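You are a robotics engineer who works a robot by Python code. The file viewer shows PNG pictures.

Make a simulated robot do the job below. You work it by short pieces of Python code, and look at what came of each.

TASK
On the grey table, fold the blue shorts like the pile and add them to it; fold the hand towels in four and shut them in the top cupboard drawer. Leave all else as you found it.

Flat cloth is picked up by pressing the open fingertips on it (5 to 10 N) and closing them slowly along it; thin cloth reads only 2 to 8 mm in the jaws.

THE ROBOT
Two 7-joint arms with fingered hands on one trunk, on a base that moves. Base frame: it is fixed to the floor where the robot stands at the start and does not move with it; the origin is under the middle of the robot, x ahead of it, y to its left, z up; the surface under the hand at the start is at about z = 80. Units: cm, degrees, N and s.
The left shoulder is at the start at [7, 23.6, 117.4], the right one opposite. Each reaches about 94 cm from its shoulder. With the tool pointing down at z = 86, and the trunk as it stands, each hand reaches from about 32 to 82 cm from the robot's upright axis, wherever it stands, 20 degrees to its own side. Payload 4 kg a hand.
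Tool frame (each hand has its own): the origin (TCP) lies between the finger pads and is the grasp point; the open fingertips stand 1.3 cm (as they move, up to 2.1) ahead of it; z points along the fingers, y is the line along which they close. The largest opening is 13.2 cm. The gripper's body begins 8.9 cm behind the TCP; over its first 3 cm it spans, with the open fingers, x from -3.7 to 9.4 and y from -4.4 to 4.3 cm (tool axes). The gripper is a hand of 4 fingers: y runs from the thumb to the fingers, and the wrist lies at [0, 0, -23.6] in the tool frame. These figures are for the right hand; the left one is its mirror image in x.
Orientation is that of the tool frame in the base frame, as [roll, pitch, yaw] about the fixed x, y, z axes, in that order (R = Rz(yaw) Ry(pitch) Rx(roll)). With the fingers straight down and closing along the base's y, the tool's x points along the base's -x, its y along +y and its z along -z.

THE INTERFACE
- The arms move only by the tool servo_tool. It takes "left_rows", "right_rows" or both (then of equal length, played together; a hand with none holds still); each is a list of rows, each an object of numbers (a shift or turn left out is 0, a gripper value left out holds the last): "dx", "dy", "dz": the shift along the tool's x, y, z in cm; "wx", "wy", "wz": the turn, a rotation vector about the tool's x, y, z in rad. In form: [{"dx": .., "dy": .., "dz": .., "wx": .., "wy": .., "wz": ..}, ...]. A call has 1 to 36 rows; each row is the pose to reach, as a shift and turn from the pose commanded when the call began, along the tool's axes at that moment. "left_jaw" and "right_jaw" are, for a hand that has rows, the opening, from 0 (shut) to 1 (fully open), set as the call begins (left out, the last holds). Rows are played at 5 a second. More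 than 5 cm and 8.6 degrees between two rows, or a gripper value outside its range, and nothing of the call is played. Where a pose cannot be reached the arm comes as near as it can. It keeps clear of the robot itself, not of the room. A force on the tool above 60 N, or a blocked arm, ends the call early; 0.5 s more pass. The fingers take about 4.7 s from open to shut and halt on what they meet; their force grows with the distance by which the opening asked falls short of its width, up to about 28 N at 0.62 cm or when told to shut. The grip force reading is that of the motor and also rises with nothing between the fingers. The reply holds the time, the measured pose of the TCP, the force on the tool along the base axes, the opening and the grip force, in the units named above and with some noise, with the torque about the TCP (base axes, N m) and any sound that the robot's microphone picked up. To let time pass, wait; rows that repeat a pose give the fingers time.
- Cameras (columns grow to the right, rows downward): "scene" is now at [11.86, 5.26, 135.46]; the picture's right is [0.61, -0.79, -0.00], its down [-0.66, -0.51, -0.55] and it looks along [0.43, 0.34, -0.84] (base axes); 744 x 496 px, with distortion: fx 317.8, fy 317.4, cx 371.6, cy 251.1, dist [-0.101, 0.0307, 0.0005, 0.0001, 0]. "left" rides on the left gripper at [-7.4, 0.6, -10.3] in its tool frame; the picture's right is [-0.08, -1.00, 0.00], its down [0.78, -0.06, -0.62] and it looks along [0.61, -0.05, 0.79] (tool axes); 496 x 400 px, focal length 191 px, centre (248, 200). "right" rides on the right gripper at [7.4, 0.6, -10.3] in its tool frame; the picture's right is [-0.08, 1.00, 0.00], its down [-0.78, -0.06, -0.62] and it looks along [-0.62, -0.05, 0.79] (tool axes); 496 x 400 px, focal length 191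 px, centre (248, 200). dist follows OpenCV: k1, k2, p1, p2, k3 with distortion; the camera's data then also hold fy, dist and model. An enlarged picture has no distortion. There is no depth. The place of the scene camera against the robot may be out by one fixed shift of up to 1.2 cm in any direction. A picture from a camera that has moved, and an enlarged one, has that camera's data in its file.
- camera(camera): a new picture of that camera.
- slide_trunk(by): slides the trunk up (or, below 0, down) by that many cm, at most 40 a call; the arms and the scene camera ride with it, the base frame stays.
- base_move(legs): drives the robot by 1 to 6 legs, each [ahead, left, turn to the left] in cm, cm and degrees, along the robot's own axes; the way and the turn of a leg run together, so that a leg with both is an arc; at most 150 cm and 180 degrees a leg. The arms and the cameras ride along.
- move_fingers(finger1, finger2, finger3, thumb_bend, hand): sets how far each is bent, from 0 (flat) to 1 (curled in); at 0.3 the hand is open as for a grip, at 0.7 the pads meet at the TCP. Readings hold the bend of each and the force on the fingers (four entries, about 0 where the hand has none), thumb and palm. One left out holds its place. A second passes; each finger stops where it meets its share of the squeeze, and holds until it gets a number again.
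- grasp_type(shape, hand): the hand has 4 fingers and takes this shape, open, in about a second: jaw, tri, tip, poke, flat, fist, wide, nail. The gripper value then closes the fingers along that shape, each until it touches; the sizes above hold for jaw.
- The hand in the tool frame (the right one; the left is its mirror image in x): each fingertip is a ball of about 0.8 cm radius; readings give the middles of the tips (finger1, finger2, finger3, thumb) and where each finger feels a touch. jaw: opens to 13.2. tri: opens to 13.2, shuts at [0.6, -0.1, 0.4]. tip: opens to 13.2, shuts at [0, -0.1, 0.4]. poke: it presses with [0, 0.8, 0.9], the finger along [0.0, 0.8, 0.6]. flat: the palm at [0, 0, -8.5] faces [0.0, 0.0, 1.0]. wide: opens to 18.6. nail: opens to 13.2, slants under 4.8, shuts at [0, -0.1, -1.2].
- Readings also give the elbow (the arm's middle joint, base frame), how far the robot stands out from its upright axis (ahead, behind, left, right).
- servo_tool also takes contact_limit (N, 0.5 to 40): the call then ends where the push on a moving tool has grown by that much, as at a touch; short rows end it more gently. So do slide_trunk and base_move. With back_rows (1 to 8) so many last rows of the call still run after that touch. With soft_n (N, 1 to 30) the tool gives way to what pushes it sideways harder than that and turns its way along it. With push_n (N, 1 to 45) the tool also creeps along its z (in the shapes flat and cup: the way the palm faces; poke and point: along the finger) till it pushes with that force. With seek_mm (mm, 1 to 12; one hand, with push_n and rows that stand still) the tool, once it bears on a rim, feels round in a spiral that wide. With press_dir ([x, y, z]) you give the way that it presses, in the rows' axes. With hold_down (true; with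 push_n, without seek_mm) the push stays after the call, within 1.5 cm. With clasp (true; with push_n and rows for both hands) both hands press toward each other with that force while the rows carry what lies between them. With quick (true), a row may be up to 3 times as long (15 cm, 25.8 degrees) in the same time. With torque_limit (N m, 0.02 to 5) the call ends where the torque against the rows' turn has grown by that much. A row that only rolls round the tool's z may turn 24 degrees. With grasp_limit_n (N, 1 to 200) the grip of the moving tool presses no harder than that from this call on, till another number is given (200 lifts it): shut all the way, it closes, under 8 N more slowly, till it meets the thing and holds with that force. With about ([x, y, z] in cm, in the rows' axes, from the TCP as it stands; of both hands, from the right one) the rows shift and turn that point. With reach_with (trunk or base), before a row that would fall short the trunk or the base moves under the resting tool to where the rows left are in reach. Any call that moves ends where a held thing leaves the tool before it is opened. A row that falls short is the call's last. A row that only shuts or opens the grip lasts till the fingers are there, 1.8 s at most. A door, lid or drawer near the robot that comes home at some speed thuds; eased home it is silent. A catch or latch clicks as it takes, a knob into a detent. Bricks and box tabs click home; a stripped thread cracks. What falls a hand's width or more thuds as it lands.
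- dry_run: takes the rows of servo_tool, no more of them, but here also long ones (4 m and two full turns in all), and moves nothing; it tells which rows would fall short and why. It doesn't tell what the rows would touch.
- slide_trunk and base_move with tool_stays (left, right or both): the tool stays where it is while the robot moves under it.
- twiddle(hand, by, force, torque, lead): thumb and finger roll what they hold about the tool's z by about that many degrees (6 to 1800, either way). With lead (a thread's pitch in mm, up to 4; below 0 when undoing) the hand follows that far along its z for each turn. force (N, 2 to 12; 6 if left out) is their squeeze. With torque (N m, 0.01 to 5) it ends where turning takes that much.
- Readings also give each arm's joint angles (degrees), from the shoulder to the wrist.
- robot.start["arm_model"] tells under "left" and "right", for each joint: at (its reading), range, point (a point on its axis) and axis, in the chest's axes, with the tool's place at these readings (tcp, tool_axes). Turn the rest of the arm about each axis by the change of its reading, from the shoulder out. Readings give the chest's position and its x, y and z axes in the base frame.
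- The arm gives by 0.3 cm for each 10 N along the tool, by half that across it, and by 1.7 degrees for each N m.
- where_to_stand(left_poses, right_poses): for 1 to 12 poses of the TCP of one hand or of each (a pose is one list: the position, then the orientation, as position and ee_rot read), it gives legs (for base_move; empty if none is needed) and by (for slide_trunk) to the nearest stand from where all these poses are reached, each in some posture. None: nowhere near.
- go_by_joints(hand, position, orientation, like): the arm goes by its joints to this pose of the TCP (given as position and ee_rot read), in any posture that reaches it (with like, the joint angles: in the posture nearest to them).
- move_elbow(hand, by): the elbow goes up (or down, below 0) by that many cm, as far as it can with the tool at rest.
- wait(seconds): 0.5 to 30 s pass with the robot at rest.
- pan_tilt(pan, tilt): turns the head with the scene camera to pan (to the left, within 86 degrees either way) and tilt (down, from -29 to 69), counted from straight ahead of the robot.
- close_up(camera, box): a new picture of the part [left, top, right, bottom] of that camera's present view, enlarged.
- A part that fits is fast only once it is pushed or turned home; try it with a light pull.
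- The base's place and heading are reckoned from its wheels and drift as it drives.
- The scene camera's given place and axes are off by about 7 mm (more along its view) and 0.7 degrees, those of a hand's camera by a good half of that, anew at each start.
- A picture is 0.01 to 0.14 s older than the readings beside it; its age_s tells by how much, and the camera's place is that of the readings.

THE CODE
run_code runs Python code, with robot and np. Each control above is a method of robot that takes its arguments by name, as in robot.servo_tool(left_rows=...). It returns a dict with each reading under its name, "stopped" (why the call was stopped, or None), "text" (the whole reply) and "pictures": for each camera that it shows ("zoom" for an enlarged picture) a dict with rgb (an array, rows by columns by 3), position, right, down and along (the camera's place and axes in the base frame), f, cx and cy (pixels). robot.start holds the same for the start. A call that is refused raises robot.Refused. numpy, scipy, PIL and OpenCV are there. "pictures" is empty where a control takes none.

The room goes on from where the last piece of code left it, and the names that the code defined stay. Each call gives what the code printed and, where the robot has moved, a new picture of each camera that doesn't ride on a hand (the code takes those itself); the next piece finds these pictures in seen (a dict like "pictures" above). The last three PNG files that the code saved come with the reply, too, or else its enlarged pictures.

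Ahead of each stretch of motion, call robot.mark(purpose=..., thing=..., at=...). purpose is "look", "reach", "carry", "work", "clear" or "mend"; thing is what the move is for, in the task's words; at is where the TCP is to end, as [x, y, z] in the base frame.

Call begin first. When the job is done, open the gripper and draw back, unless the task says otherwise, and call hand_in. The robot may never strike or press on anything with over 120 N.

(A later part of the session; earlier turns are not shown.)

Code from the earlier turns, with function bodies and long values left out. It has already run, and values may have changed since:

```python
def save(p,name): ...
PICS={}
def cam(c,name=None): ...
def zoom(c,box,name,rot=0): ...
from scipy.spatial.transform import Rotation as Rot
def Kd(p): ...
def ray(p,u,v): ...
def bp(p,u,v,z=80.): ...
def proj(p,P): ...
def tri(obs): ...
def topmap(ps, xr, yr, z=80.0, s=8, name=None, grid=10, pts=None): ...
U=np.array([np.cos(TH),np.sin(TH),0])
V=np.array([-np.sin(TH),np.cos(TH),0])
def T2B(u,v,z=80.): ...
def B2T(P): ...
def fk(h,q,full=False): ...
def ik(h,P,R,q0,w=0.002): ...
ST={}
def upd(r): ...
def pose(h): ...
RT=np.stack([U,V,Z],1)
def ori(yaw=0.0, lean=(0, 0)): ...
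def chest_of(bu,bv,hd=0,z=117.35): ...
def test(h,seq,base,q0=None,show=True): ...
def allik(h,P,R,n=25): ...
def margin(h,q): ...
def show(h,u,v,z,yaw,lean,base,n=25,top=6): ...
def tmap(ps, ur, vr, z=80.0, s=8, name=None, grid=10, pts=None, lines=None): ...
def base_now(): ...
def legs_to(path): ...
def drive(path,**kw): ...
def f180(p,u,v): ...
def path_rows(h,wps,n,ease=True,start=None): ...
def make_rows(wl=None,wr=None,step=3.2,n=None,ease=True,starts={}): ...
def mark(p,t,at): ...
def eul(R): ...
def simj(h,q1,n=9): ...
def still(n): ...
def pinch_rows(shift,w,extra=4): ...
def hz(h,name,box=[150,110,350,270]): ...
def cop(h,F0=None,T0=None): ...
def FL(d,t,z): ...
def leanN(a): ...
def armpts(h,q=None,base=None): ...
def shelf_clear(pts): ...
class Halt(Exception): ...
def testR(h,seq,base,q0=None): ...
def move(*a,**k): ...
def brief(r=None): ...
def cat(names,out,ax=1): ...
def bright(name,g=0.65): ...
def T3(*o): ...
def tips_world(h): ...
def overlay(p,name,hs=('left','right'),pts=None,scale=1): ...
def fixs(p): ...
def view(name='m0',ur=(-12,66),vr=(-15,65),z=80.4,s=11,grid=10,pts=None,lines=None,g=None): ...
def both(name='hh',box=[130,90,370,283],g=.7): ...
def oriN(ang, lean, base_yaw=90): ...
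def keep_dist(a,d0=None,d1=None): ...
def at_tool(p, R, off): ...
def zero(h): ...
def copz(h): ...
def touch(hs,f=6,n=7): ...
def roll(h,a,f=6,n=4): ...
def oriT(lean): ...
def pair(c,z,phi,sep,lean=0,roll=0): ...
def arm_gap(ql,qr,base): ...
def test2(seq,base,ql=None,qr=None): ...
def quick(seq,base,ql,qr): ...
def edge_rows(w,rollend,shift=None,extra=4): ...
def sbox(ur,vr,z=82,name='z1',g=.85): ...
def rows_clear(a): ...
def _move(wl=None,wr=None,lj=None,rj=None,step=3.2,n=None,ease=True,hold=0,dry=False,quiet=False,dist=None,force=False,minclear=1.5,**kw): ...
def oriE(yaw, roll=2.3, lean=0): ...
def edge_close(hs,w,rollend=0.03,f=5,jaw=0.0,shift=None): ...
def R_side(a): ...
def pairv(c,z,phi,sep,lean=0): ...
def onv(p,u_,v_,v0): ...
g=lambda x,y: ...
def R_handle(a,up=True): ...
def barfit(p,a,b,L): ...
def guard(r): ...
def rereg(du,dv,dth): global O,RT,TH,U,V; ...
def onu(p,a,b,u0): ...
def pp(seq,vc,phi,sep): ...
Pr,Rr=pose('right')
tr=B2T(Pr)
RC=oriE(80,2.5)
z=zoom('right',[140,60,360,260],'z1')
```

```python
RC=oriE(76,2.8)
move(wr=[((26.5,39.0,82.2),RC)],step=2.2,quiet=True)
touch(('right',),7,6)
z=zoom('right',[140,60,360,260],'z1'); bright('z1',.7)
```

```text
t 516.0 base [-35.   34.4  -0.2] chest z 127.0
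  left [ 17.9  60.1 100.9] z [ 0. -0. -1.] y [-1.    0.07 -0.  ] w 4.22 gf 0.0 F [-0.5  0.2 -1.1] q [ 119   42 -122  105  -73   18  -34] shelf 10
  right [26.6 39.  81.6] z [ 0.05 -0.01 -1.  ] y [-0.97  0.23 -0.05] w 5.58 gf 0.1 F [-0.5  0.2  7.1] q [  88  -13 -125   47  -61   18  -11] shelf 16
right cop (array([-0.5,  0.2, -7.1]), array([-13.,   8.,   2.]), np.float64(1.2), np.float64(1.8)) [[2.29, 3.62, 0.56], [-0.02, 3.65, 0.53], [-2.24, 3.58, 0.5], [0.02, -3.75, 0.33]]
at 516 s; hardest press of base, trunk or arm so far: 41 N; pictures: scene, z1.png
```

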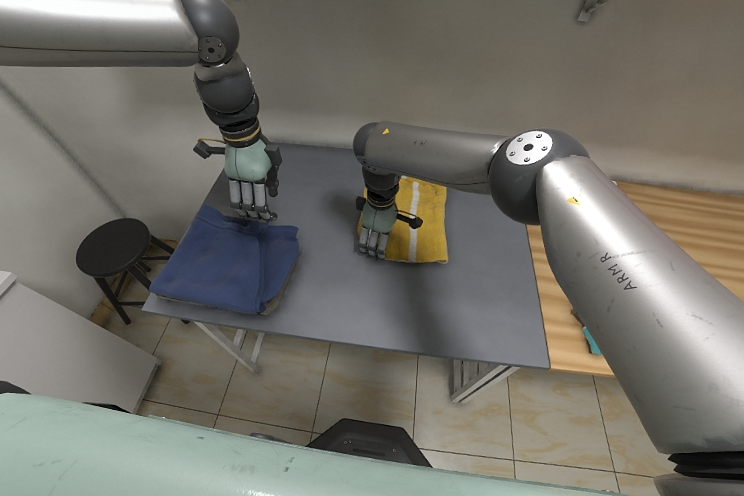

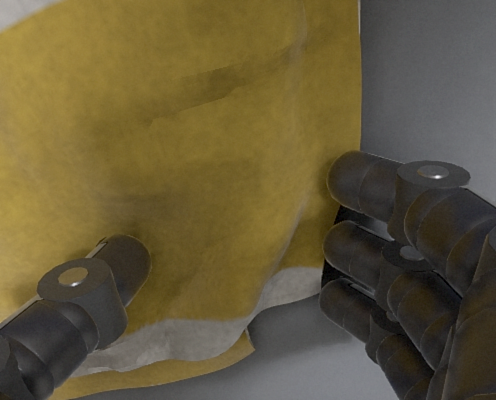

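```python
edge_close(('right',),5.6,rollend=0.015,f=6,jaw=0.01)
Pr,Rr=pose('right'); tr=B2T(Pr)
move(wr=[((tr[0]-1,tr[1]-2.5,88),Rr)],n=4)
z=zoom('right',[120,60,380,300],'z1'); bright('z1',.7); sbox((15,38),(25,52),83,'z0',.7)
```

```text
t 519.1 base [-35.   34.4  -0.2] chest z 127.0
  left [ 17.9  60.1 100.9] z [ 0. -0. -1.] y [-1.    0.07 -0.  ] w 4.22 gf 0.0 F [-0.4  0.3 -1. ] q [ 119   42 -122  105  -73   18  -34] shelf 10
  right [29.  38.5 81.6] z [ 0.06 -0.01 -1.  ] y [-0.97  0.24 -0.06] w 1.19 gf 28.0 F [ 0.1 -0.1  2.4] q [  86  -15 -128   39  -60   22  -14] shelf 15
right [[2.32, 3.01, 0.44], [-0.05, 2.32, 0.36], [-2.29, 0.15, 0.5], [-0.01, 0.0, -0.06]]
t 520.7 base [-35.   34.4  -0.2] chest z 127.0
  left [ 17.9  60.1 100.9] z [ 0. -0. -1.] y [-1.    0.07 -0.  ] w 4.22 gf 0.1 F [-0.3  0.  -0.9] q [ 119   42 -122  105  -73   18  -34] shelf 10
  right [27.9 36.  88. ] z [ 0.07 -0.01 -1.  ] y [-0.97  0.24 -0.07] w 0.4 gf 28.6 F [ 0.4 -0.7 -0.5] q [  96   -5 -120   58  -65   17  -10] shelf 10
at 521 s; hardest press of base, trunk or arm so far: 41 N; pictures: scene, z1.png, z0.png
```

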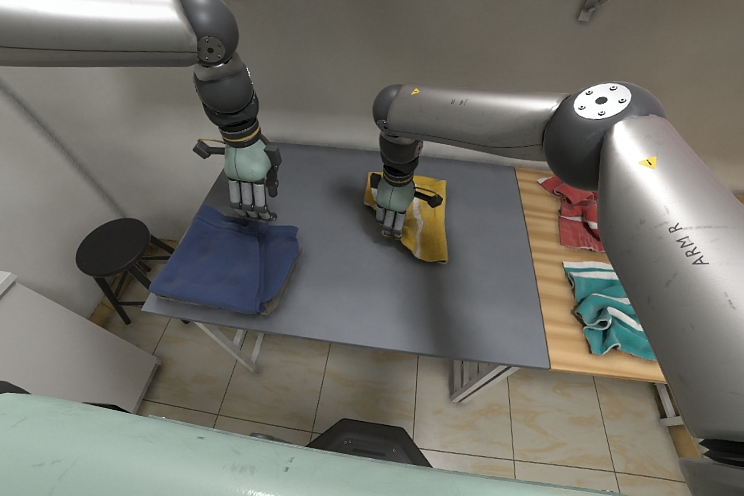

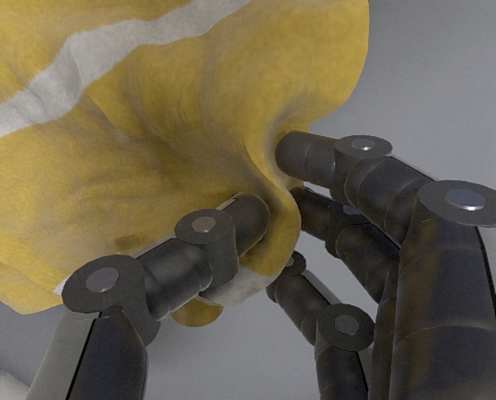

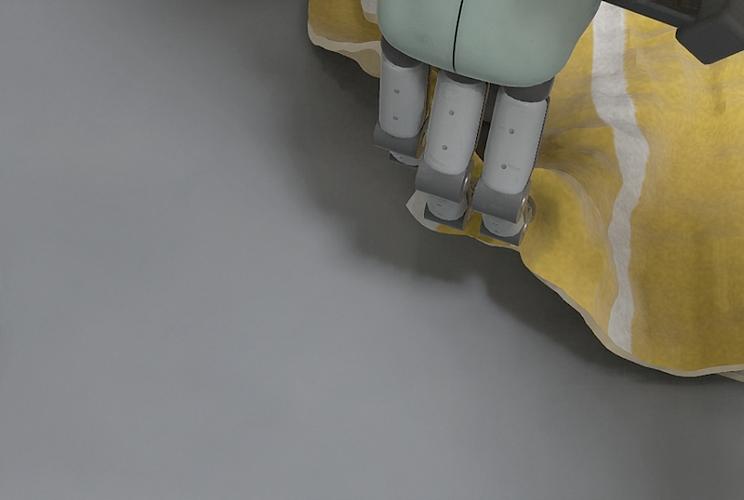

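```python
mark('work','yellow hand towel',(20,8,90))
wr=[((24.5,28,94.5),ori(28)),((21.5,18,95.5),ori(-28)),((20,7.5,90.5),ori(-85))]
move(wr=wr,dry=True)
move(wr=wr)
view('m0',(5,58),(-5,62),z=80.6,s=12,grid=5,g=.75)
```

```text
dry 30 shelf 5.0 ['every row is in reach']
t 527.8 base [-35.   34.4  -0.2] chest z 126.9
  left [ 17.9  60.  101. ] z [ 0. -0. -1.] y [-1.    0.07 -0.  ] w 4.22 gf 0.0 F [-0.6  0.2 -0.9] q [ 119   42 -122  105  -73   18  -34] shelf 10
  right [20.   7.5 90.5] z [-0. -0. -1.] y [ 1.    0.08 -0.01] w 0.17 gf 28.4 F [ 0.1 -0.1 -0.5] q [ 100   42 -115   95  -72    6  137] shelf 10
at 528 s; hardest press of base, trunk or arm so far: 41 N; pictures: scene, m0.png
```

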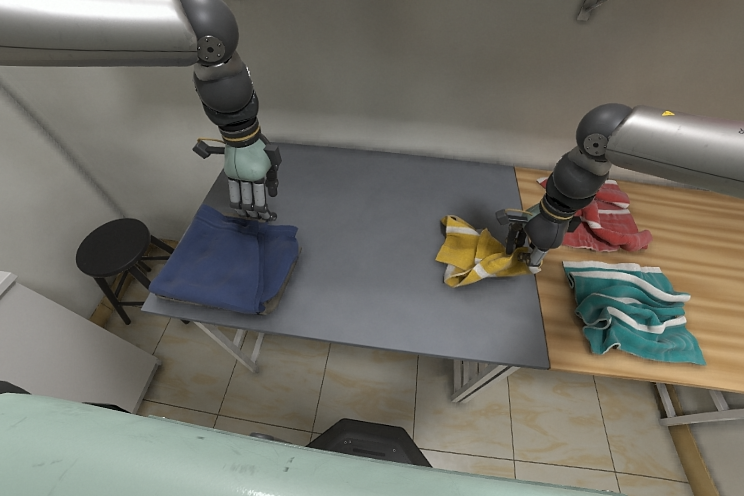

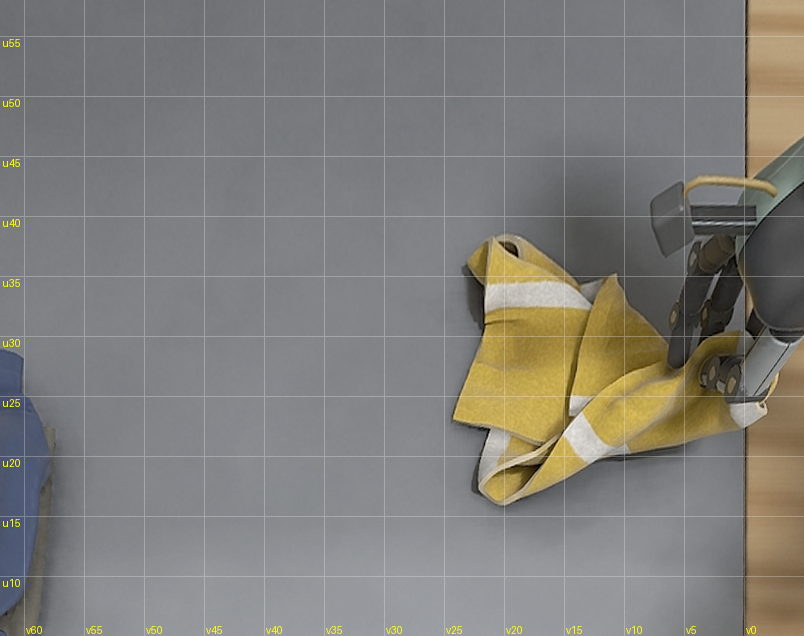

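```python
z0=sbox((12,42),(-2,28),83,'z0',.7)
cam('right','r0'); bright('r0',.7); cam('left','l0')
```

```text
at 528 s; hardest press of base, trunk or arm so far: 41 N; pictures: z0.png, r0.png, l0.png
```

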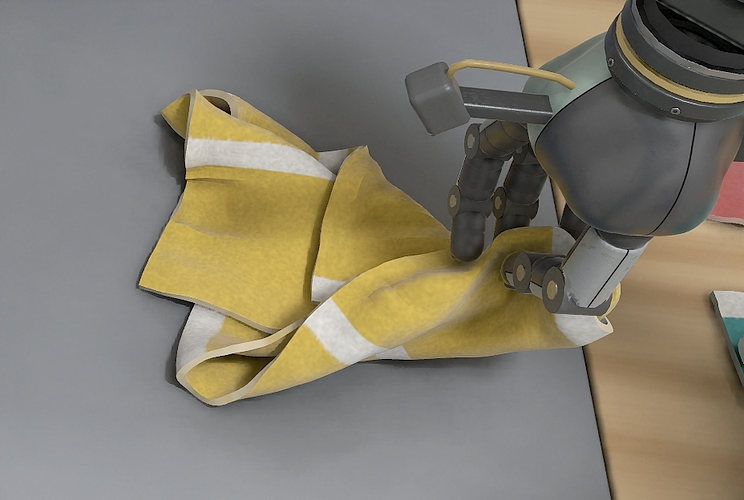

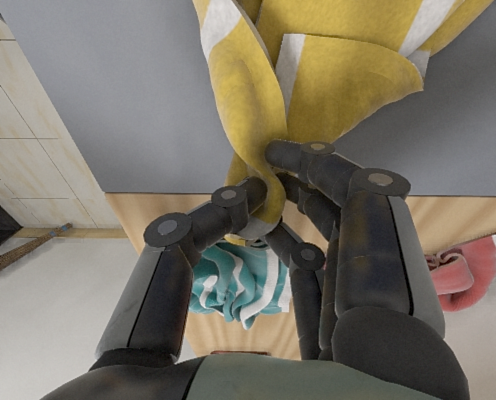

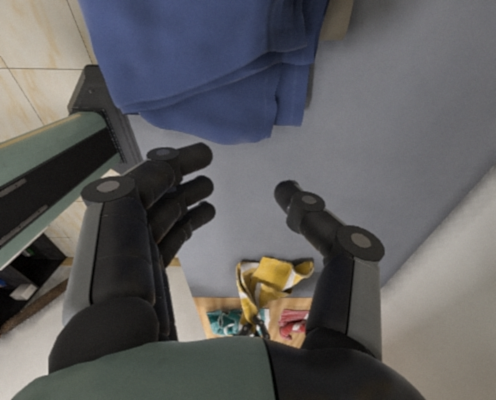

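```python
b4=base_now()+(ST['chest position'][2],)
for seq in [[((17,20,108),ori(-70,(15,10))),((14,32,124),ori(-50,(35,25)))],
            [((17,20,108),ori(-70,(5,20))),((14,34,126),ori(-50,(20,45)))],
            [((15,20,108),ori(-60,(10,10))),((10,34,126),ori(-30,(30,30)))]]:
    testR('right',seq,b4); move(wr=seq,dry=True)
```

```text
right [ 17  20 108] [ 115.   43. -101.  119.  -73.    7.  147.] err 0.0 0.0 elbow [ -3. -11. 138.] shelf 15
  right [ 14  32 124] [127.  38. -87. 130. -69.   1. 150.] err 0.0 0.0 elbow [ -5.  -9. 145.] shelf 15
dry 16 shelf 10.1 ['every row is in reach']
  right [ 17  20 108] [ 112.   47. -100.  111.  -70.   20.  138.] err 0.0 0.0 elbow [ -4. -13. 136.] shelf 12
  right [ 14  34 126] [117.  48. -84. 123. -52.  14. 142.] err 0.0 0.0 elbow [ -6. -13. 139.] shelf 14
dry 16 shelf 9.7 ['every row is in reach']
  right [ 15  20 108] [ 116.   43. -101.  119.  -75.   13.  138.] err 0.0 0.0 elbow [ -3. -11. 138.] shelf 15
  right [ 10  34 126] [129.  39. -84. 132. -66.   8. 135.] err 0.0 0.0 elbow [ -6.  -9. 145.] shelf 18
dry 17 shelf 10.1 ['every row is in reach']
at 528 s; hardest press of base, trunk or arm so far: 41 N; pictures: scene
```

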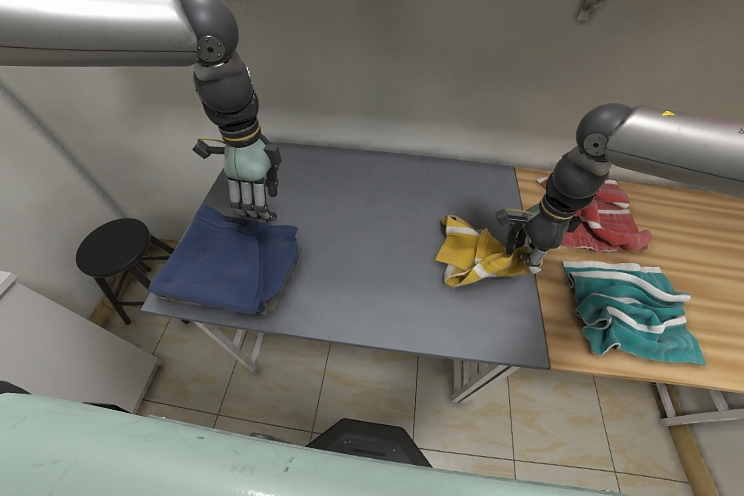

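```python
mark('mend','yellow hand towel',(15,34,131))
seq=[((18,18,108),ori(-72,(5,20))),((15,34,131),ori(-55,(22,50)))]
move(wr=seq,step=2.8)
zoom('scene',[280,20,560,330],'z0'); bright('z0',.7); cam('left','l0')
```

```text
t 533.0 base [-35.   34.4  -0.2] chest z 126.8
  left [ 17.9  60.  101. ] z [ 0. -0. -1.] y [-1.    0.07 -0.  ] w 4.22 gf 0.1 F [-0.6 -0.1 -1.1] q [ 119   42 -122  105  -73   18  -35] shelf 10
  right [ 14.7  34.  131. ] z [ 0.33  0.75 -0.58] y [0.67 0.25 0.7 ] w 0.17 gf 27.7 F [-0.5 -0.2 -0.8] q [119  51 -82 121 -50  18 147] shelf 13
at 535 s; hardest press of base, trunk or arm so far: 41 N; pictures: scene, z0.png, l0.png
```

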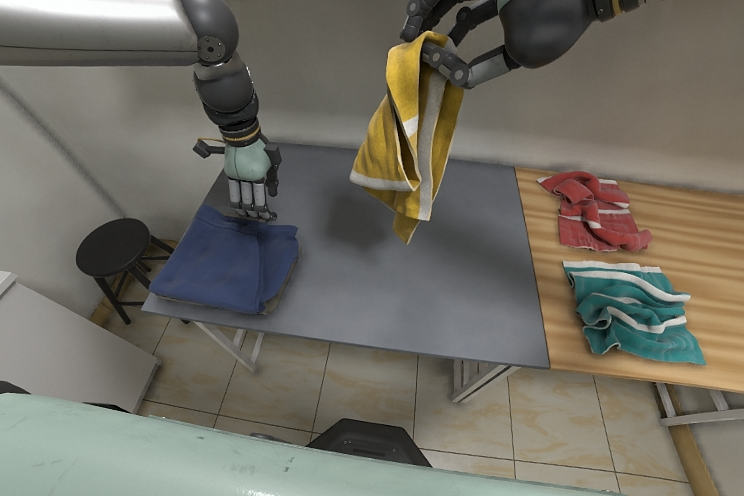

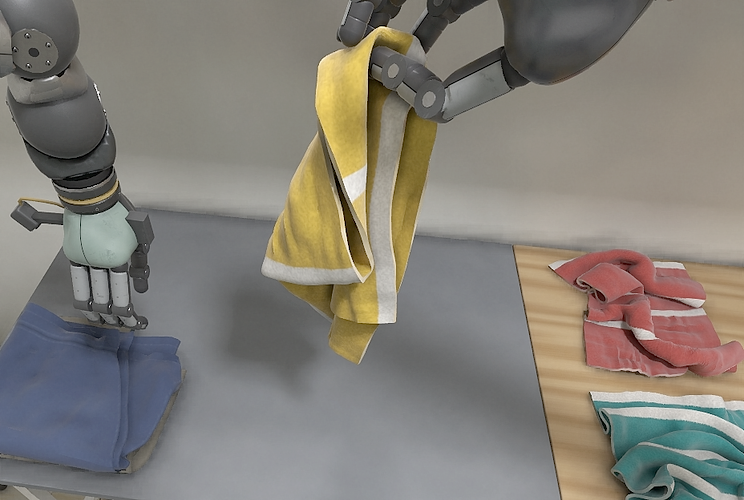

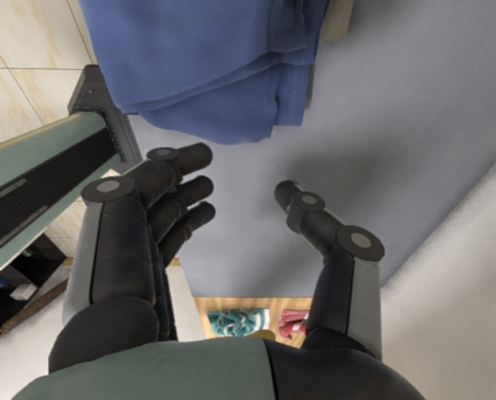

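```python
z0=fixs(zoom('scene',[340,20,490,250],'z0')); bright('z0',.6)
z1=fixs(zoom('scene',[360,20,490,130],'z1')); bright('z1',.6)
cam('right','r0'); bright('r0',.6)
```

```text
at 538 s; hardest press of base, trunk or arm so far: 41 N; pictures: z0.png, z1.png, r0.png
```

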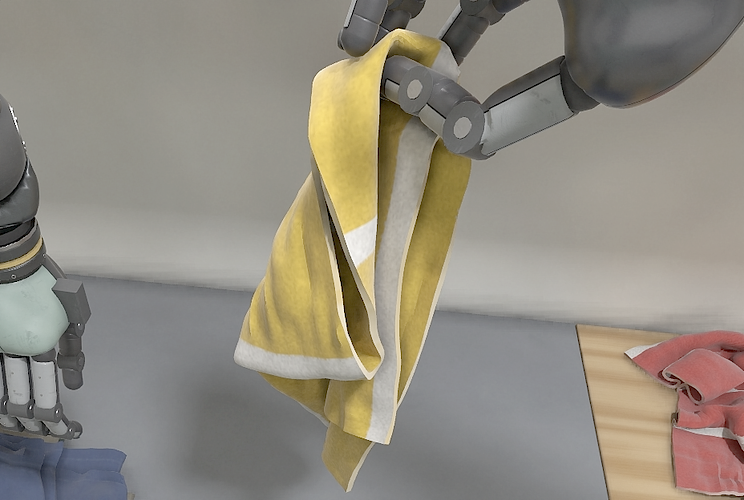

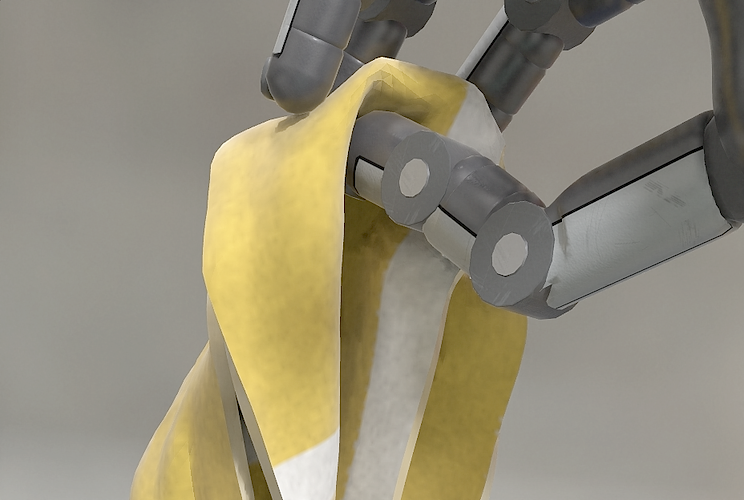

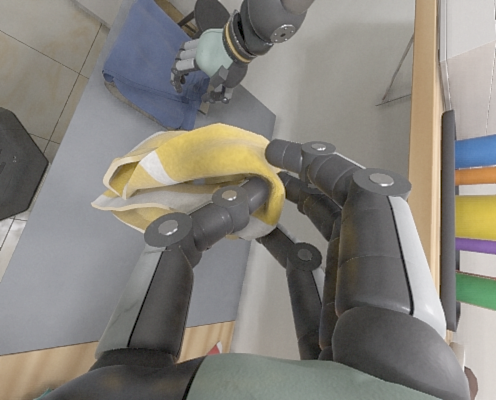

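```python
z0=PICS['z0']=fixs(PICS['z0']); r0=PICS['r0']
print('D',T3((z0,390,443),(r0,92,205)),'fold near',T3((z0,372,378),(r0,113,160)))
for a in[(350,490),(235,358),(390,443)]: print([onu(z0,*a,u0) for u0 in(10,14,18)])
mark('reach','yellow hand towel',(12,36,106))
seq=[((12,50,105),R_side(65))]
testR('left',seq,b4); move(wl=seq,dry=True)
```

```text
D (array([  7.9,  30.9, 111.7]), array([0.3, 0.3])) fold near (array([  7.5,  34.1, 118.5]), array([1.6, 1.6]))
[array([ 10. ,  32.6, 102.9]), array([14. , 32.3, 97.5]), array([18. , 32. , 92.1])]
[array([ 10. ,  41.4, 115.9]), array([ 14. ,  42.2, 112.1]), array([ 18. ,  43.1, 108.4])]
[array([ 10. ,  30.3, 109.1]), array([ 14. ,  29.7, 104.5]), array([18. , 29.2, 99.9])]
  left [ 12  50 105] [ 101.   74. -117.  113.  -23.   43.  -32.] err 0.0 0.0 elbow [-15.  90. 128.] shelf 21
dry 14 shelf 9.9 ['every row is in reach']
at 538 s; hardest press of base, trunk or arm so far: 41 N; pictures: scene
```

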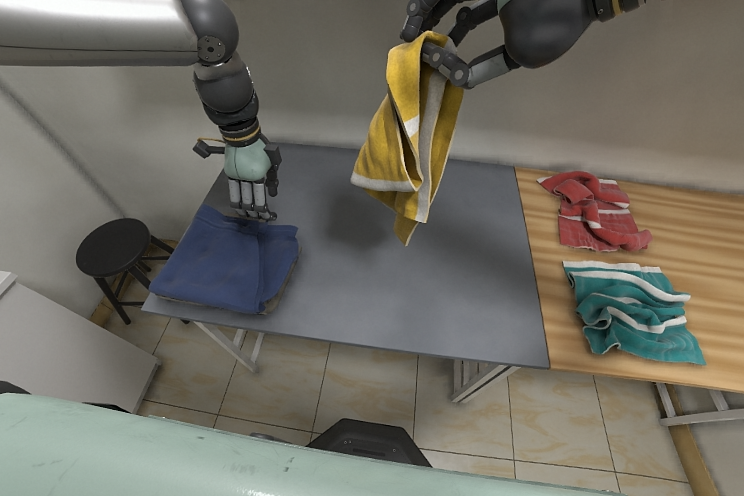

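```python
move(wl=[((9,52,107),R_side(68))],lj=0.35)
l=cam('left','l0'); bright('l0',.6)
z0=fixs(zoom('scene',[330,110,480,255],'z0')); bright('z0',.6); r0=cam('right'); 
zl=zoom('left',[130,110,370,330],'z1'); bright('z1',.6)
```

```text
t 542.1 base [-35.   34.4  -0.2] chest z 126.8
  left [  9.   51.9 106.9] z [ 0.   -0.93 -0.38] y [-1.  0. -0.] w 4.69 gf 0.0 F [ 1.   1.5 -1. ] q [  99   81 -112  118  -27   45  -33] shelf 24
  right [ 14.7  34.  131. ] z [ 0.33  0.75 -0.58] y [0.67 0.24 0.7 ] w 0.17 gf 27.7 F [-0.6 -0.3 -0.8] q [119  51 -82 121 -50  17 147] shelf 13
at 542 s; hardest press of base, trunk or arm so far: 41 N; pictures: scene, l0.png, z0.png, z1.png
```

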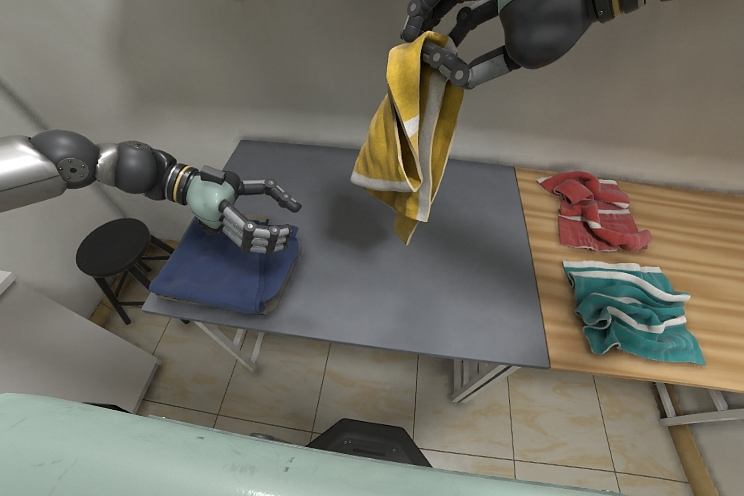

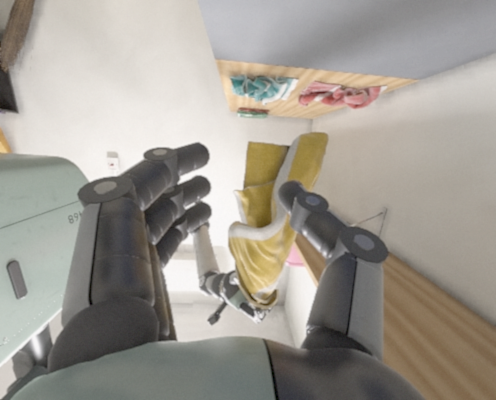

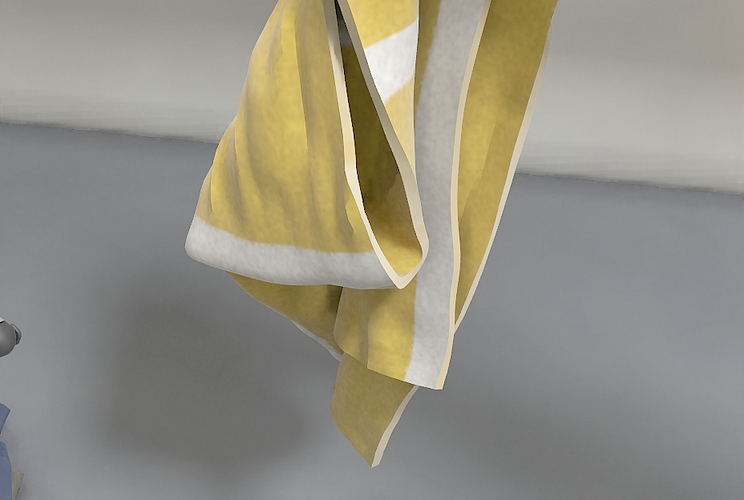

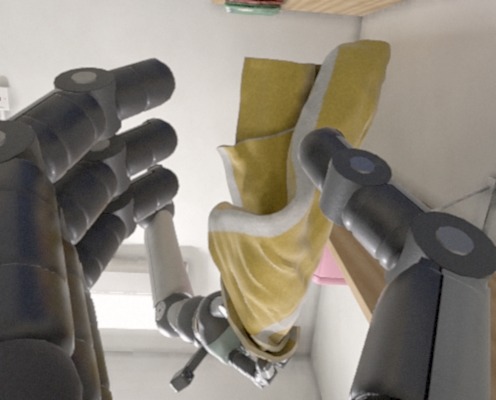

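```python
print('C',T3((z0,375,467),(zl,245,57)),'C edge',T3((z0,331,418),(zl,320,65)))
print('C short edge',T3((z0,410,393),(zl,240,110)))
print('D',T3((z0,441,389),(zl,218,146)),'D edge',T3((z0,337,343),(zl,295,130)))
print('fold near',T3((z0,401,288),(zl,218,203)),'bulge',T3((z0,187,250),(zl,250,232)))
for v0 in (32,35,38,41): print(v0,onv(zl,340,45,v0),onv(zl,388,42,v0))
```

```text
C (array([  9.5,  32.6, 103.2]), array([0.2, 0.2])) C edge (array([ 14.4,  35.2, 102.6]), array([1.2, 1.2]))
C short edge (array([  9.7,  31.6, 108.2]), array([0.5, 0.5]))
D (array([  7.5,  30.6, 111.8]), array([0.2, 0.2])) D edge (array([ 13.5,  35.3, 108.4]), array([0.5, 0.5]))
fold near (array([  7.8,  32.9, 116.9]), array([0.2, 0.2])) bulge (array([ 10.4,  41.5, 115.4]), array([0.1, 0.1]))
32 [ 17.7  32.  101.5] [ 21.9  32.  100.9]
35 [ 16.8  35.  101.7] [ 20.7  35.  101.2]
38 [ 16.   38.  101.9] [ 19.4  38.  101.4]
41 [ 15.1  41.  102.1] [ 18.2  41.  101.7]
at 542 s; hardest press of base, trunk or arm so far: 41 N; pictures: none, as the robot has not moved
```

```python
Pr,Rr=pose('right'); tr=B2T(Pr)
def Rz(a): return Rot.from_euler('z',a,degrees=True).as_matrix()
def R_az(az,lean,fing):
    # tool leans by 'lean' from down toward azimuth az; fingers side at az+fing (fing=+-90)
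    a=np.radians(az); z=np.array([np.cos(a)*np.sin(np.radians(lean)),np.sin(a)*np.sin(np.radians(lean)),-np.cos(np.radians(lean))])
    b=np.radians(az+fing); y=np.array([np.cos(b),np.sin(b),0]); return RT@np.c_[np.cross(y,z),y,z]
print(np.allclose(R_az(-90,68,-90),R_side(68),atol=1e-6))
base=(-46,28,0,126.8)
for rot in(-60,-75):
    Rn=Rz(rot)@Rr; pn=np.array([17,28,126.])
    c=pn+Rz(rot)@(np.array([9.5,32.6,103.2])-tr); az=28+rot
    print(rot,c.round(1))
    qr=testR('right',[(tuple(pn),Rn)],base)
    d=np.array([np.cos(np.radians(az)),np.sin(np.radians(az)),0])
    ql=testR('left',[(tuple(c-8*d+[0,0,3]),R_az(az,72,-90)),(tuple(c+2*d+[0,0,2]),R_az(az,72,-90))],base); print(arm_gap(ql,qr,base))
```

```text
True
-60 [13.2 31.8 98.2]
  right [ 17.  28. 126.] [ 95.  24. -64. 101. -81. -38. 169.] err 5.4 12.1 elbow [ -6.  -7. 131.] shelf 8
  left [  6.4  36.1 101.2] [  67.   62. -110.  136.   29.  -40.  -32.] err 0.0 0.0 elbow [-22.  80. 118.] shelf 36
  left [ 14.9  30.8 100.2] [  70.   48. -105.  120.   17.  -41.  -19.] err 0.0 0.0 elbow [-15.  75. 118.] shelf 32
26.3314142050657
-75 [14.3 32.7 98.2]
  right [ 17.  28. 126.] [ 77.  13. -52.  97. -81. -71. 169.] err 9.3 18.7 elbow [ -5.  -1. 121.] shelf 8
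  left [  8.9  38.5 101.2] [  78.   69. -112.  126.   11.  -12.  -20.] err 0.0 0.0 elbow [-24.  83. 123.] shelf 34
  left [ 15.7  31.2 100.2] [  77.   52. -108.  113.    9.  -17.  -14.] err 0.0 0.0 elbow [-16.  77. 121.] shelf 32
24.251423899555462
at 542 s; hardest press of base, trunk or arm so far: 41 N; pictures: none, as the robot has not moved
```

```python
def trial(h,p,R,base,q0=None):
    c,Rc=chest_of(*base); q=np.array(ST[h+'_joint angles'] if q0 is None else q0,float)
    q,e,ea=ik(h,Rc.T@(T2B(*p)-c),Rc.T@R,q); return q,e,ea
base=(-47,28,0,126.8)
for rot in(-30,-45,-60):
    best=[]
    for tu in(-40,-20,0,20,40):
        for tv in(-40,-20,0,20,40):
            Rt=Rot.from_rotvec(np.radians(tu)*U+np.radians(tv)*V).as_matrix()
            Rn=Rz(rot)@Rt@Rr
            q,e,ea=trial('right',(16,27,123),Rn,base)
            if e<.2: best.append((round(abs(q[6])),tu,tv,q.round().astype(int).tolist(),(RT.T@Rn)[:,2].round(2).tolist()))
    print(rot); [print('  ',b) for b in sorted(best)[:4]]
for az in(-5,-15,-25):
    d=np.array([np.cos(np.radians(az)),np.sin(np.radians(az)),0]); c=np.array([12,30,96.])
    testR('left',[(tuple(c-7*d+[0,0,3]),R_az(az,72,-90)),(tuple(c+2*d+[0,0,2]),R_az(az,72,-90))],base)
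```

```text
-30
   (61, 40, -40, [64, 43, -89, 120, 44, -26, 61], [0.79, 0.52, 0.32])
   (79, 20, -40, [91, 45, -104, 127, 24, -51, 79], [0.88, 0.47, 0.03])
   (92, 40, -20, [74, 48, -92, 123, 29, -33, 92], [0.8, 0.57, 0.17])
   (125, 20, -20, [97, 48, -95, 126, -13, -44, 125], [0.84, 0.53, -0.15])
-45
   (33, 40, -40, [55, 31, -83, 119, 62, -36, 33], [0.9, 0.29, 0.32])
   (65, 40, -20, [69, 36, -93, 124, 55, -51, 65], [0.92, 0.35, 0.17])
   (115, 40, 0, [85, 44, -99, 127, 27, -54, 115], [0.9, 0.43, 0.04])
   (149, 40, 20, [85, 49, -90, 126, 2, -45, 149], [0.84, 0.54, -0.04])
-60
   (106, 20, 0, [45, 9, -32, 123, -38, -90, 106], [0.94, 0.16, -0.29])
   (117, 20, -20, [66, 23, -61, 122, -33, -93, 117], [0.99, 0.04, -0.15])
   (125, 20, -40, [84, 24, -85, 120, -37, -100, 125], [1.0, -0.04, 0.03])
   (168, 40, 20, [103, 38, -108, 127, -1, -70, 168], [0.95, 0.3, -0.04])
  left [ 5.  30.6 99. ] [  87.   22. -124.  129.  -11.  -98.   40.] err 0.0 0.0 elbow [ -7.  62. 124.] shelf 32
  left [14.  29.8 98. ] [  90.   22. -124.  116.  -10.  -84.   40.] err 0.0 0.0 elbow [ -7.  62. 125.] shelf 32
  left [ 5.2 31.8 99. ] [ 35.  33. -91. 130.  76. -53. -87.] err 0.0 0.0 elbow [-22.  68. 102.] shelf 38
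  left [13.9 29.5 98. ] [ 38.  32. -79. 116.  45. -55. -61.] err 0.0 0.0 elbow [-20.  67. 103.] shelf 34
  left [ 5.7 33.  99. ] [  54.   49. -105.  132.   49.  -50.  -51.] err 0.0 0.0 elbow [-20.  75. 112.] shelf 38
  left [13.8 29.2 98. ] [ 58.  41. -97. 118.  28. -49. -31.] err 0.0 0.0 elbow [-16.  72. 112.] shelf 34
at 542 s; hardest press of base, trunk or arm so far: 41 N; pictures: none, as the robot has not moved
```

```python
r=drive([(-48,27,0)],tool_stays='both'); guard(r)
Pr,Rr=pose('right'); tr=B2T(Pr)
Rn=Rz(-25)@Rr; pn=np.array([18,27,124.])
c=pn+Rz(-25)@(np.array([9.5,32.6,103.2])-np.array([14.7,34,131])); print(c)
az=-22; d=np.array([np.cos(np.radians(az)),np.sin(np.radians(az)),0])
wl=[((4,44,103),R_az(-55,70,-90)),(tuple(c-7*d+[0,0,3.5]),R_az(az,70,-90))]
move(wl=wl,wr=[(tuple(pn),Rn)],dry=True)
```

```text
t 545.9 base [-48.2  27.3   0.2] chest z 126.9
  left [  9.1  51.9 106.9] z [ 0.   -0.93 -0.38] y [-1. -0.  0.] w 4.69 gf 0.1 F [ 0.9  1.1 -0.9] q [  99   65 -114   85  -28   64  -38] shelf 24
  right [ 14.8  34.  130.9] z [ 0.33  0.75 -0.58] y [0.67 0.25 0.7 ] w 0.17 gf 28.1 F [-0.2 -0.3 -0.9] q [115  31 -87  92 -47  19 135] shelf 13
[12.69553394 27.92878406 96.2       ]
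dry 14 shelf 11.5 ['every row is in reach']
at 547 s; hardest press of base, trunk or arm so far: 41 N; pictures: scene
```

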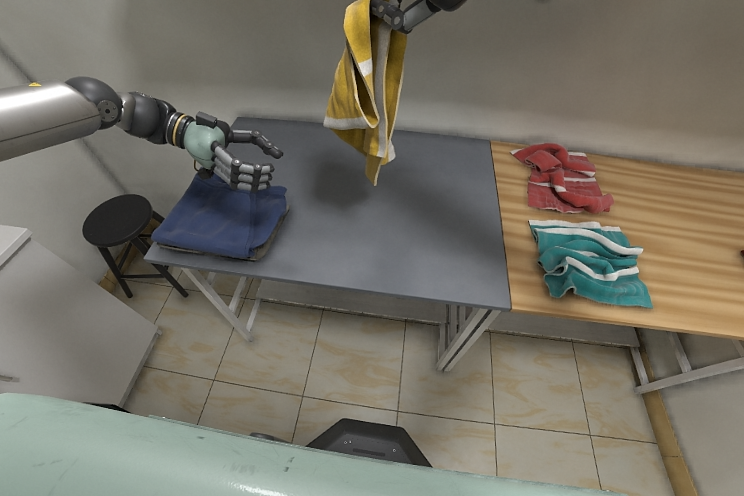

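```python
mark('reach','yellow hand towel',(15,27,98))
wl=[((3,44,103),R_az(-55,70,-90)),(tuple(c-9*d+[0,0,4]),R_az(az,70,-90))]
move(wl=wl,wr=[(tuple(pn),Rn)],lj=0.38,step=2.5)
robot.wait(seconds=1.0)
zl=zoom('left',[110,80,390,330],'z1',180); bright('z1',.6)
z0=fixs(zoom('scene',[290,60,470,260],'z0')); bright('z0',.6); r0=cam('right','r0'); bright('r0',.6)
```

```text
t 553.1 base [-48.2  27.3   0.2] chest z 126.8
  left [  4.2  31.3 100.2] z [ 0.87 -0.35 -0.35] y [-0.38 -0.93 -0.  ] w 5.02 gf 0.0 F [-0.4  1.5 -0.2] q [  60   43 -111  135   61  -59  -59] shelf 38
  right [ 17.9  26.9 124.1] z [ 0.62  0.54 -0.58] y [ 0.71 -0.06  0.7 ] w 0.17 gf 27.9 F [-0.4 -0.2 -0.7] q [112  38 -90 106 -50  -7 152] shelf 12
at 555 s; hardest press of base, trunk or arm so far: 41 N; pictures: scene, z1.png, z0.png, r0.png
```

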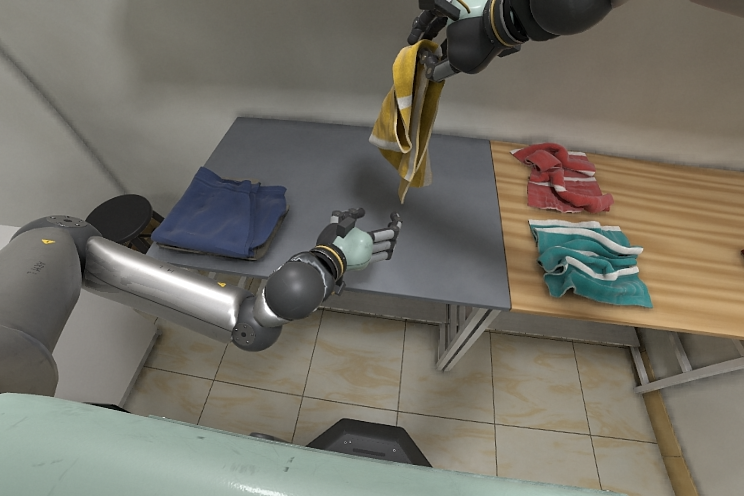

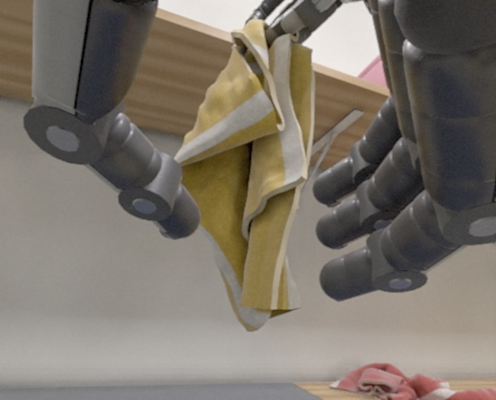

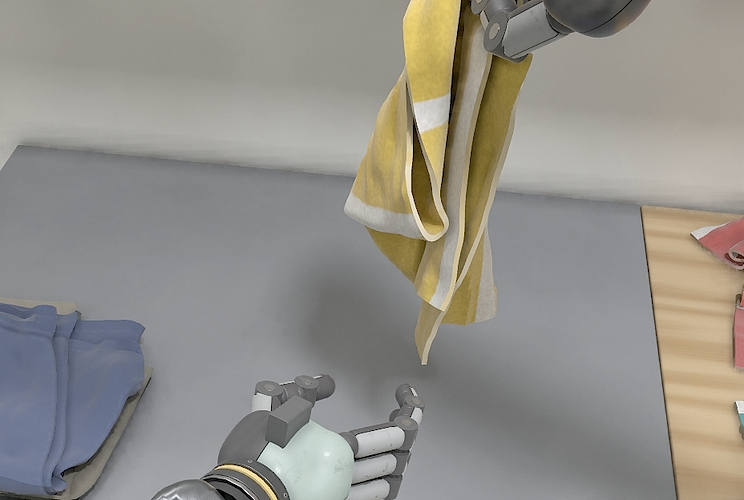

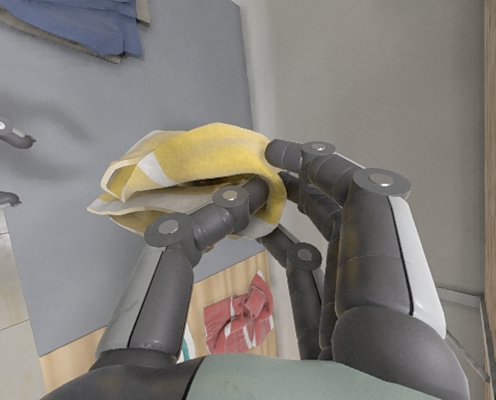

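```python
g=lambda a,b:(495-a,399-b)
C,e=T3((z0,425,364),(zl,*g(275,309))); print('C',C,e,'edge',T3((z0,416,337),(zl,*g(241,305))),'up',T3((z0,436,325),(zl,*g(283,250))),'D',T3((z0,445,310),(zl,*g(305,178))))
```

```text
C [12.1 26.6 96.7] [0.2 0.2] edge (array([15.3, 27.7, 96.7]), array([0.1, 0.1])) up (array([ 12.6,  26. , 100.8]), array([0.3, 0.3])) D (array([  9.7,  25.7, 105.3]), array([0.1, 0.1]))
at 555 s; hardest press of base, trunk or arm so far: 41 N; pictures: none, as the robot has not moved
```

```python
Rg=R_az(-9,72,-90)
wl=[((10.5,27.0,100.4),R_az(-13,72,-90)),((14.7,27.2,99.5),Rg)]
move(wl=wl,step=2.2,lj=0.33)
zl=zoom('left',[110,80,390,330],'z1',180); bright('z1',.6)
```

```text
t 556.7 base [-48.2  27.3   0.2] chest z 126.8
  left [14.8 27.1 99.5] z [ 0.94 -0.15 -0.31] y [-0.15 -0.99  0.  ] w 4.36 gf 0.1 F [-0.4  1.4 -0.1] q [ 57  25 -99 110  63 -67 -58] shelf 33
  right [ 17.9  26.8 124.1] z [ 0.62  0.54 -0.58] y [ 0.71 -0.06  0.7 ] w 0.17 gf 27.8 F [-0.3 -0.2 -0.6] q [112  38 -90 106 -50  -8 152] shelf 12
at 557 s; hardest press of base, trunk or arm so far: 41 N; pictures: scene, z1.png
```

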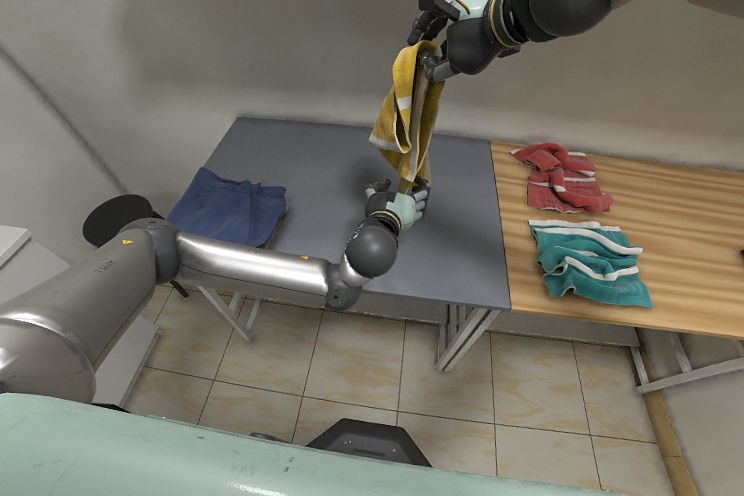

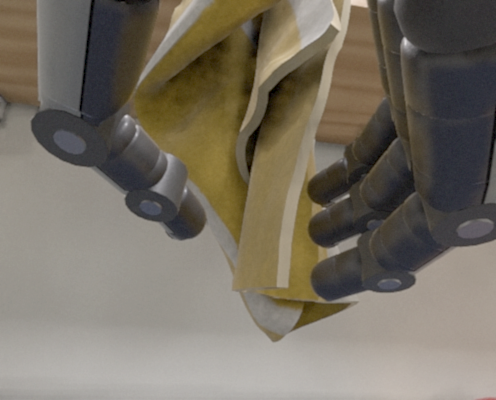

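```python
r=guard(upd(robot.servo_tool(left_rows=still(8),left_jaw=0.01))); brief(r); print(ST['left_fingertips'])
zl=zoom('left',[110,80,390,330],'z1',180); bright('z1',.6)
b4=base_now()+(ST['chest position'][2],)
for wl in [[((14,34,106),R_az(-45,62,-90)),((13,40,116),R_az(-80,55,-90))],
           [((14,36,106),R_az(-50,68,-90)),((12,42,118),R_az(-90,65,-90))]]:
    testR('left',wl,b4); move(wl=wl,dry=True)
```

```text
t 561.0 base [-48.2  27.3   0.2] chest z 126.8
  left [14.7 27.1 99.5] z [ 0.94 -0.15 -0.31] y [-0.16 -0.99  0.  ] w 0.0 gf 27.9 F [-0.2  0.8  1.9] q [ 57  25 -99 111  63 -67 -58] shelf 33
  right [ 17.9  26.9 124.1] z [ 0.62  0.54 -0.58] y [ 0.71 -0.06  0.7 ] w 0.17 gf 27.9 F [-0.7  0.1 -2.8] q [112  38 -90 106 -50  -8 152] shelf 12
[[-2.26, -1.39, -0.21], [0.0, 1.62, 0.8], [2.3, -0.96, -0.03], [0.0, -0.08, 0.33]]
  left [ 14  34 106] [ 86.  56. -98. 118. -19. -17.   1.] err 0.0 0.0 elbow [-20.  78. 125.] shelf 27
  left [ 13  40 116] [ 106.   55. -100.   94.  -40.   39.  -18.] err 0.0 0.0 elbow [-19.  77. 133.] shelf 17
dry 15 shelf 16.6 ['every row is in reach']
  left [ 14  36 106] [  83.   61. -100.  116.   -9.   -7.   -7.] err 0.0 0.0 elbow [-22.  80. 124.] shelf 27
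  left [ 12  42 118] [ 108.   56. -108.   88.  -28.   57.  -21.] err 0.0 0.0 elbow [-20.  78. 133.] shelf 15
dry 16 shelf 15.3 ['every row is in reach']
at 561 s; hardest press of base, trunk or arm so far: 41 N; pictures: scene, z1.png
```

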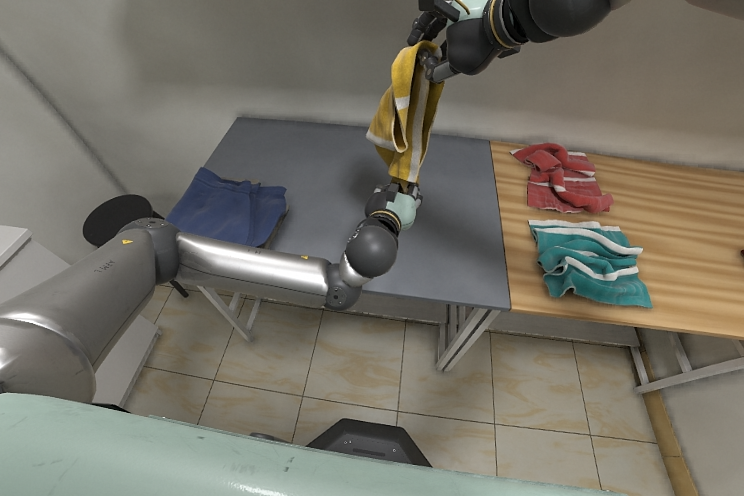

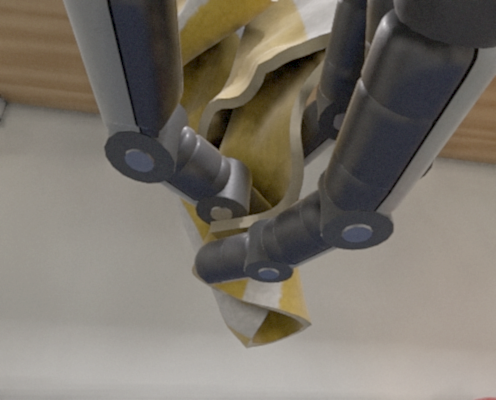

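```python
Rr=pose('right')[1]
for wl,wr in [([((14,36,106),R_az(-35,58,-105)),((12,38,121),ori(90,(45,-15)))],[((17,20,116),Rr),((16,20,109),Rr)]),
              ([((14,38,106),R_az(-45,55,-90)),((12,39,121),ori(95,(35,-25)))],[((17,21,116),Rr),((16,21,109),Rr)])]:
    ql=testR('left',wl,b4); qr=testR('right',wr,b4); print(arm_gap(ql,qr,b4)); move(wl=wl,wr=wr,dry=True)
```

```text
left [ 14  36 106] [ 90.  57. -97. 118. -26. -17.   3.] err 0.0 0.0 elbow [-20.  78. 127.] shelf 27
  left [ 12  38 121] [123.  43. -98. 121. -67. -13. -11.] err 0.0 0.0 elbow [-18.  72. 142.] shelf 18
  right [ 17  20 116] [104.  50. -95. 113. -42. -10. 142.] err 0.0 0.0 elbow [-17. -21. 133.] shelf 18
  right [ 16  20 109] [ 97.  52. -99. 115. -34. -16. 136.] err 0.0 0.0 elbow [-17. -22. 129.] shelf 23
21.99980758095624
dry 19 shelf 12.0 ['every row is in reach']
  left [ 14  38 106] [ 91.  59. -97. 117. -29. -11.   5.] err 0.0 0.0 elbow [-21.  79. 127.] shelf 27
  left [ 12  39 121] [119.  50. -95. 115. -61.   1. -14.] err 0.0 0.0 elbow [-20.  75. 139.] shelf 18
  right [ 17  21 116] [104.  49. -95. 112. -42. -11. 143.] err 0.0 0.0 elbow [-16. -20. 133.] shelf 18
  right [ 16  21 109] [ 97.  50. -99. 115. -34. -17. 137.] err 0.0 0.0 elbow [-16. -21. 130.] shelf 23
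21.999721154000934
dry 17 shelf 12.0 ['every row is in reach']
at 561 s; hardest press of base, trunk or arm so far: 41 N; pictures: scene
```

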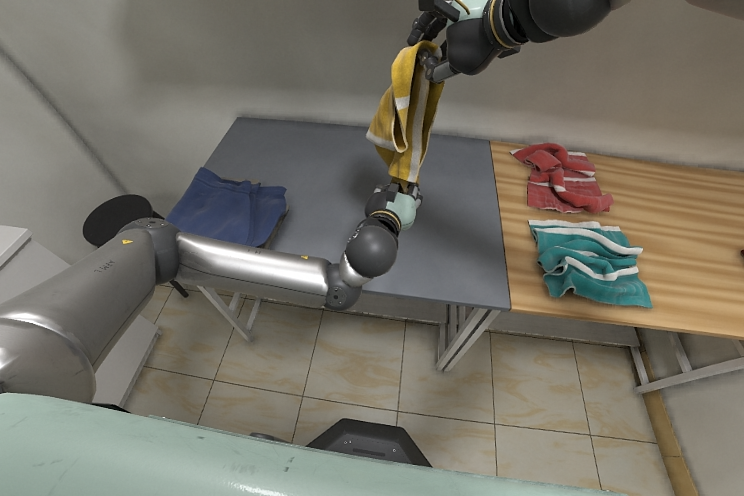

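```python
mark('work','yellow hand towel',(12,39,121))
move(wl=wl,wr=wr,step=2.5)
z0=fixs(zoom('scene',[270,30,520,260],'z0')); bright('z0',.6); r0=cam('right','r0'); bright('r0',.6); l0=cam('left','l0'); bright('l0',.6)
```

```text
t 565.7 base [-48.2  27.3   0.2] chest z 126.8
  left [ 11.9  38.9 120.8] z [ 0.56 -0.39 -0.73] y [-0.83 -0.21 -0.52] w 0.0 gf 27.9 F [ 1.2 -4.9 -6.6] q [103  49 -72 115 -75  -4 -16] shelf 19
  right [ 15.8  21.3 109.3] z [ 0.61  0.54 -0.57] y [ 0.71 -0.06  0.7 ] w 0.17 gf 28.1 F [-2.1  5.8  5.4] q [ 98  50 -98 116 -34 -18 138] shelf 23
at 568 s; hardest press of base, trunk or arm so far: 41 N; pictures: scene, z0.png, r0.png, l0.png
```

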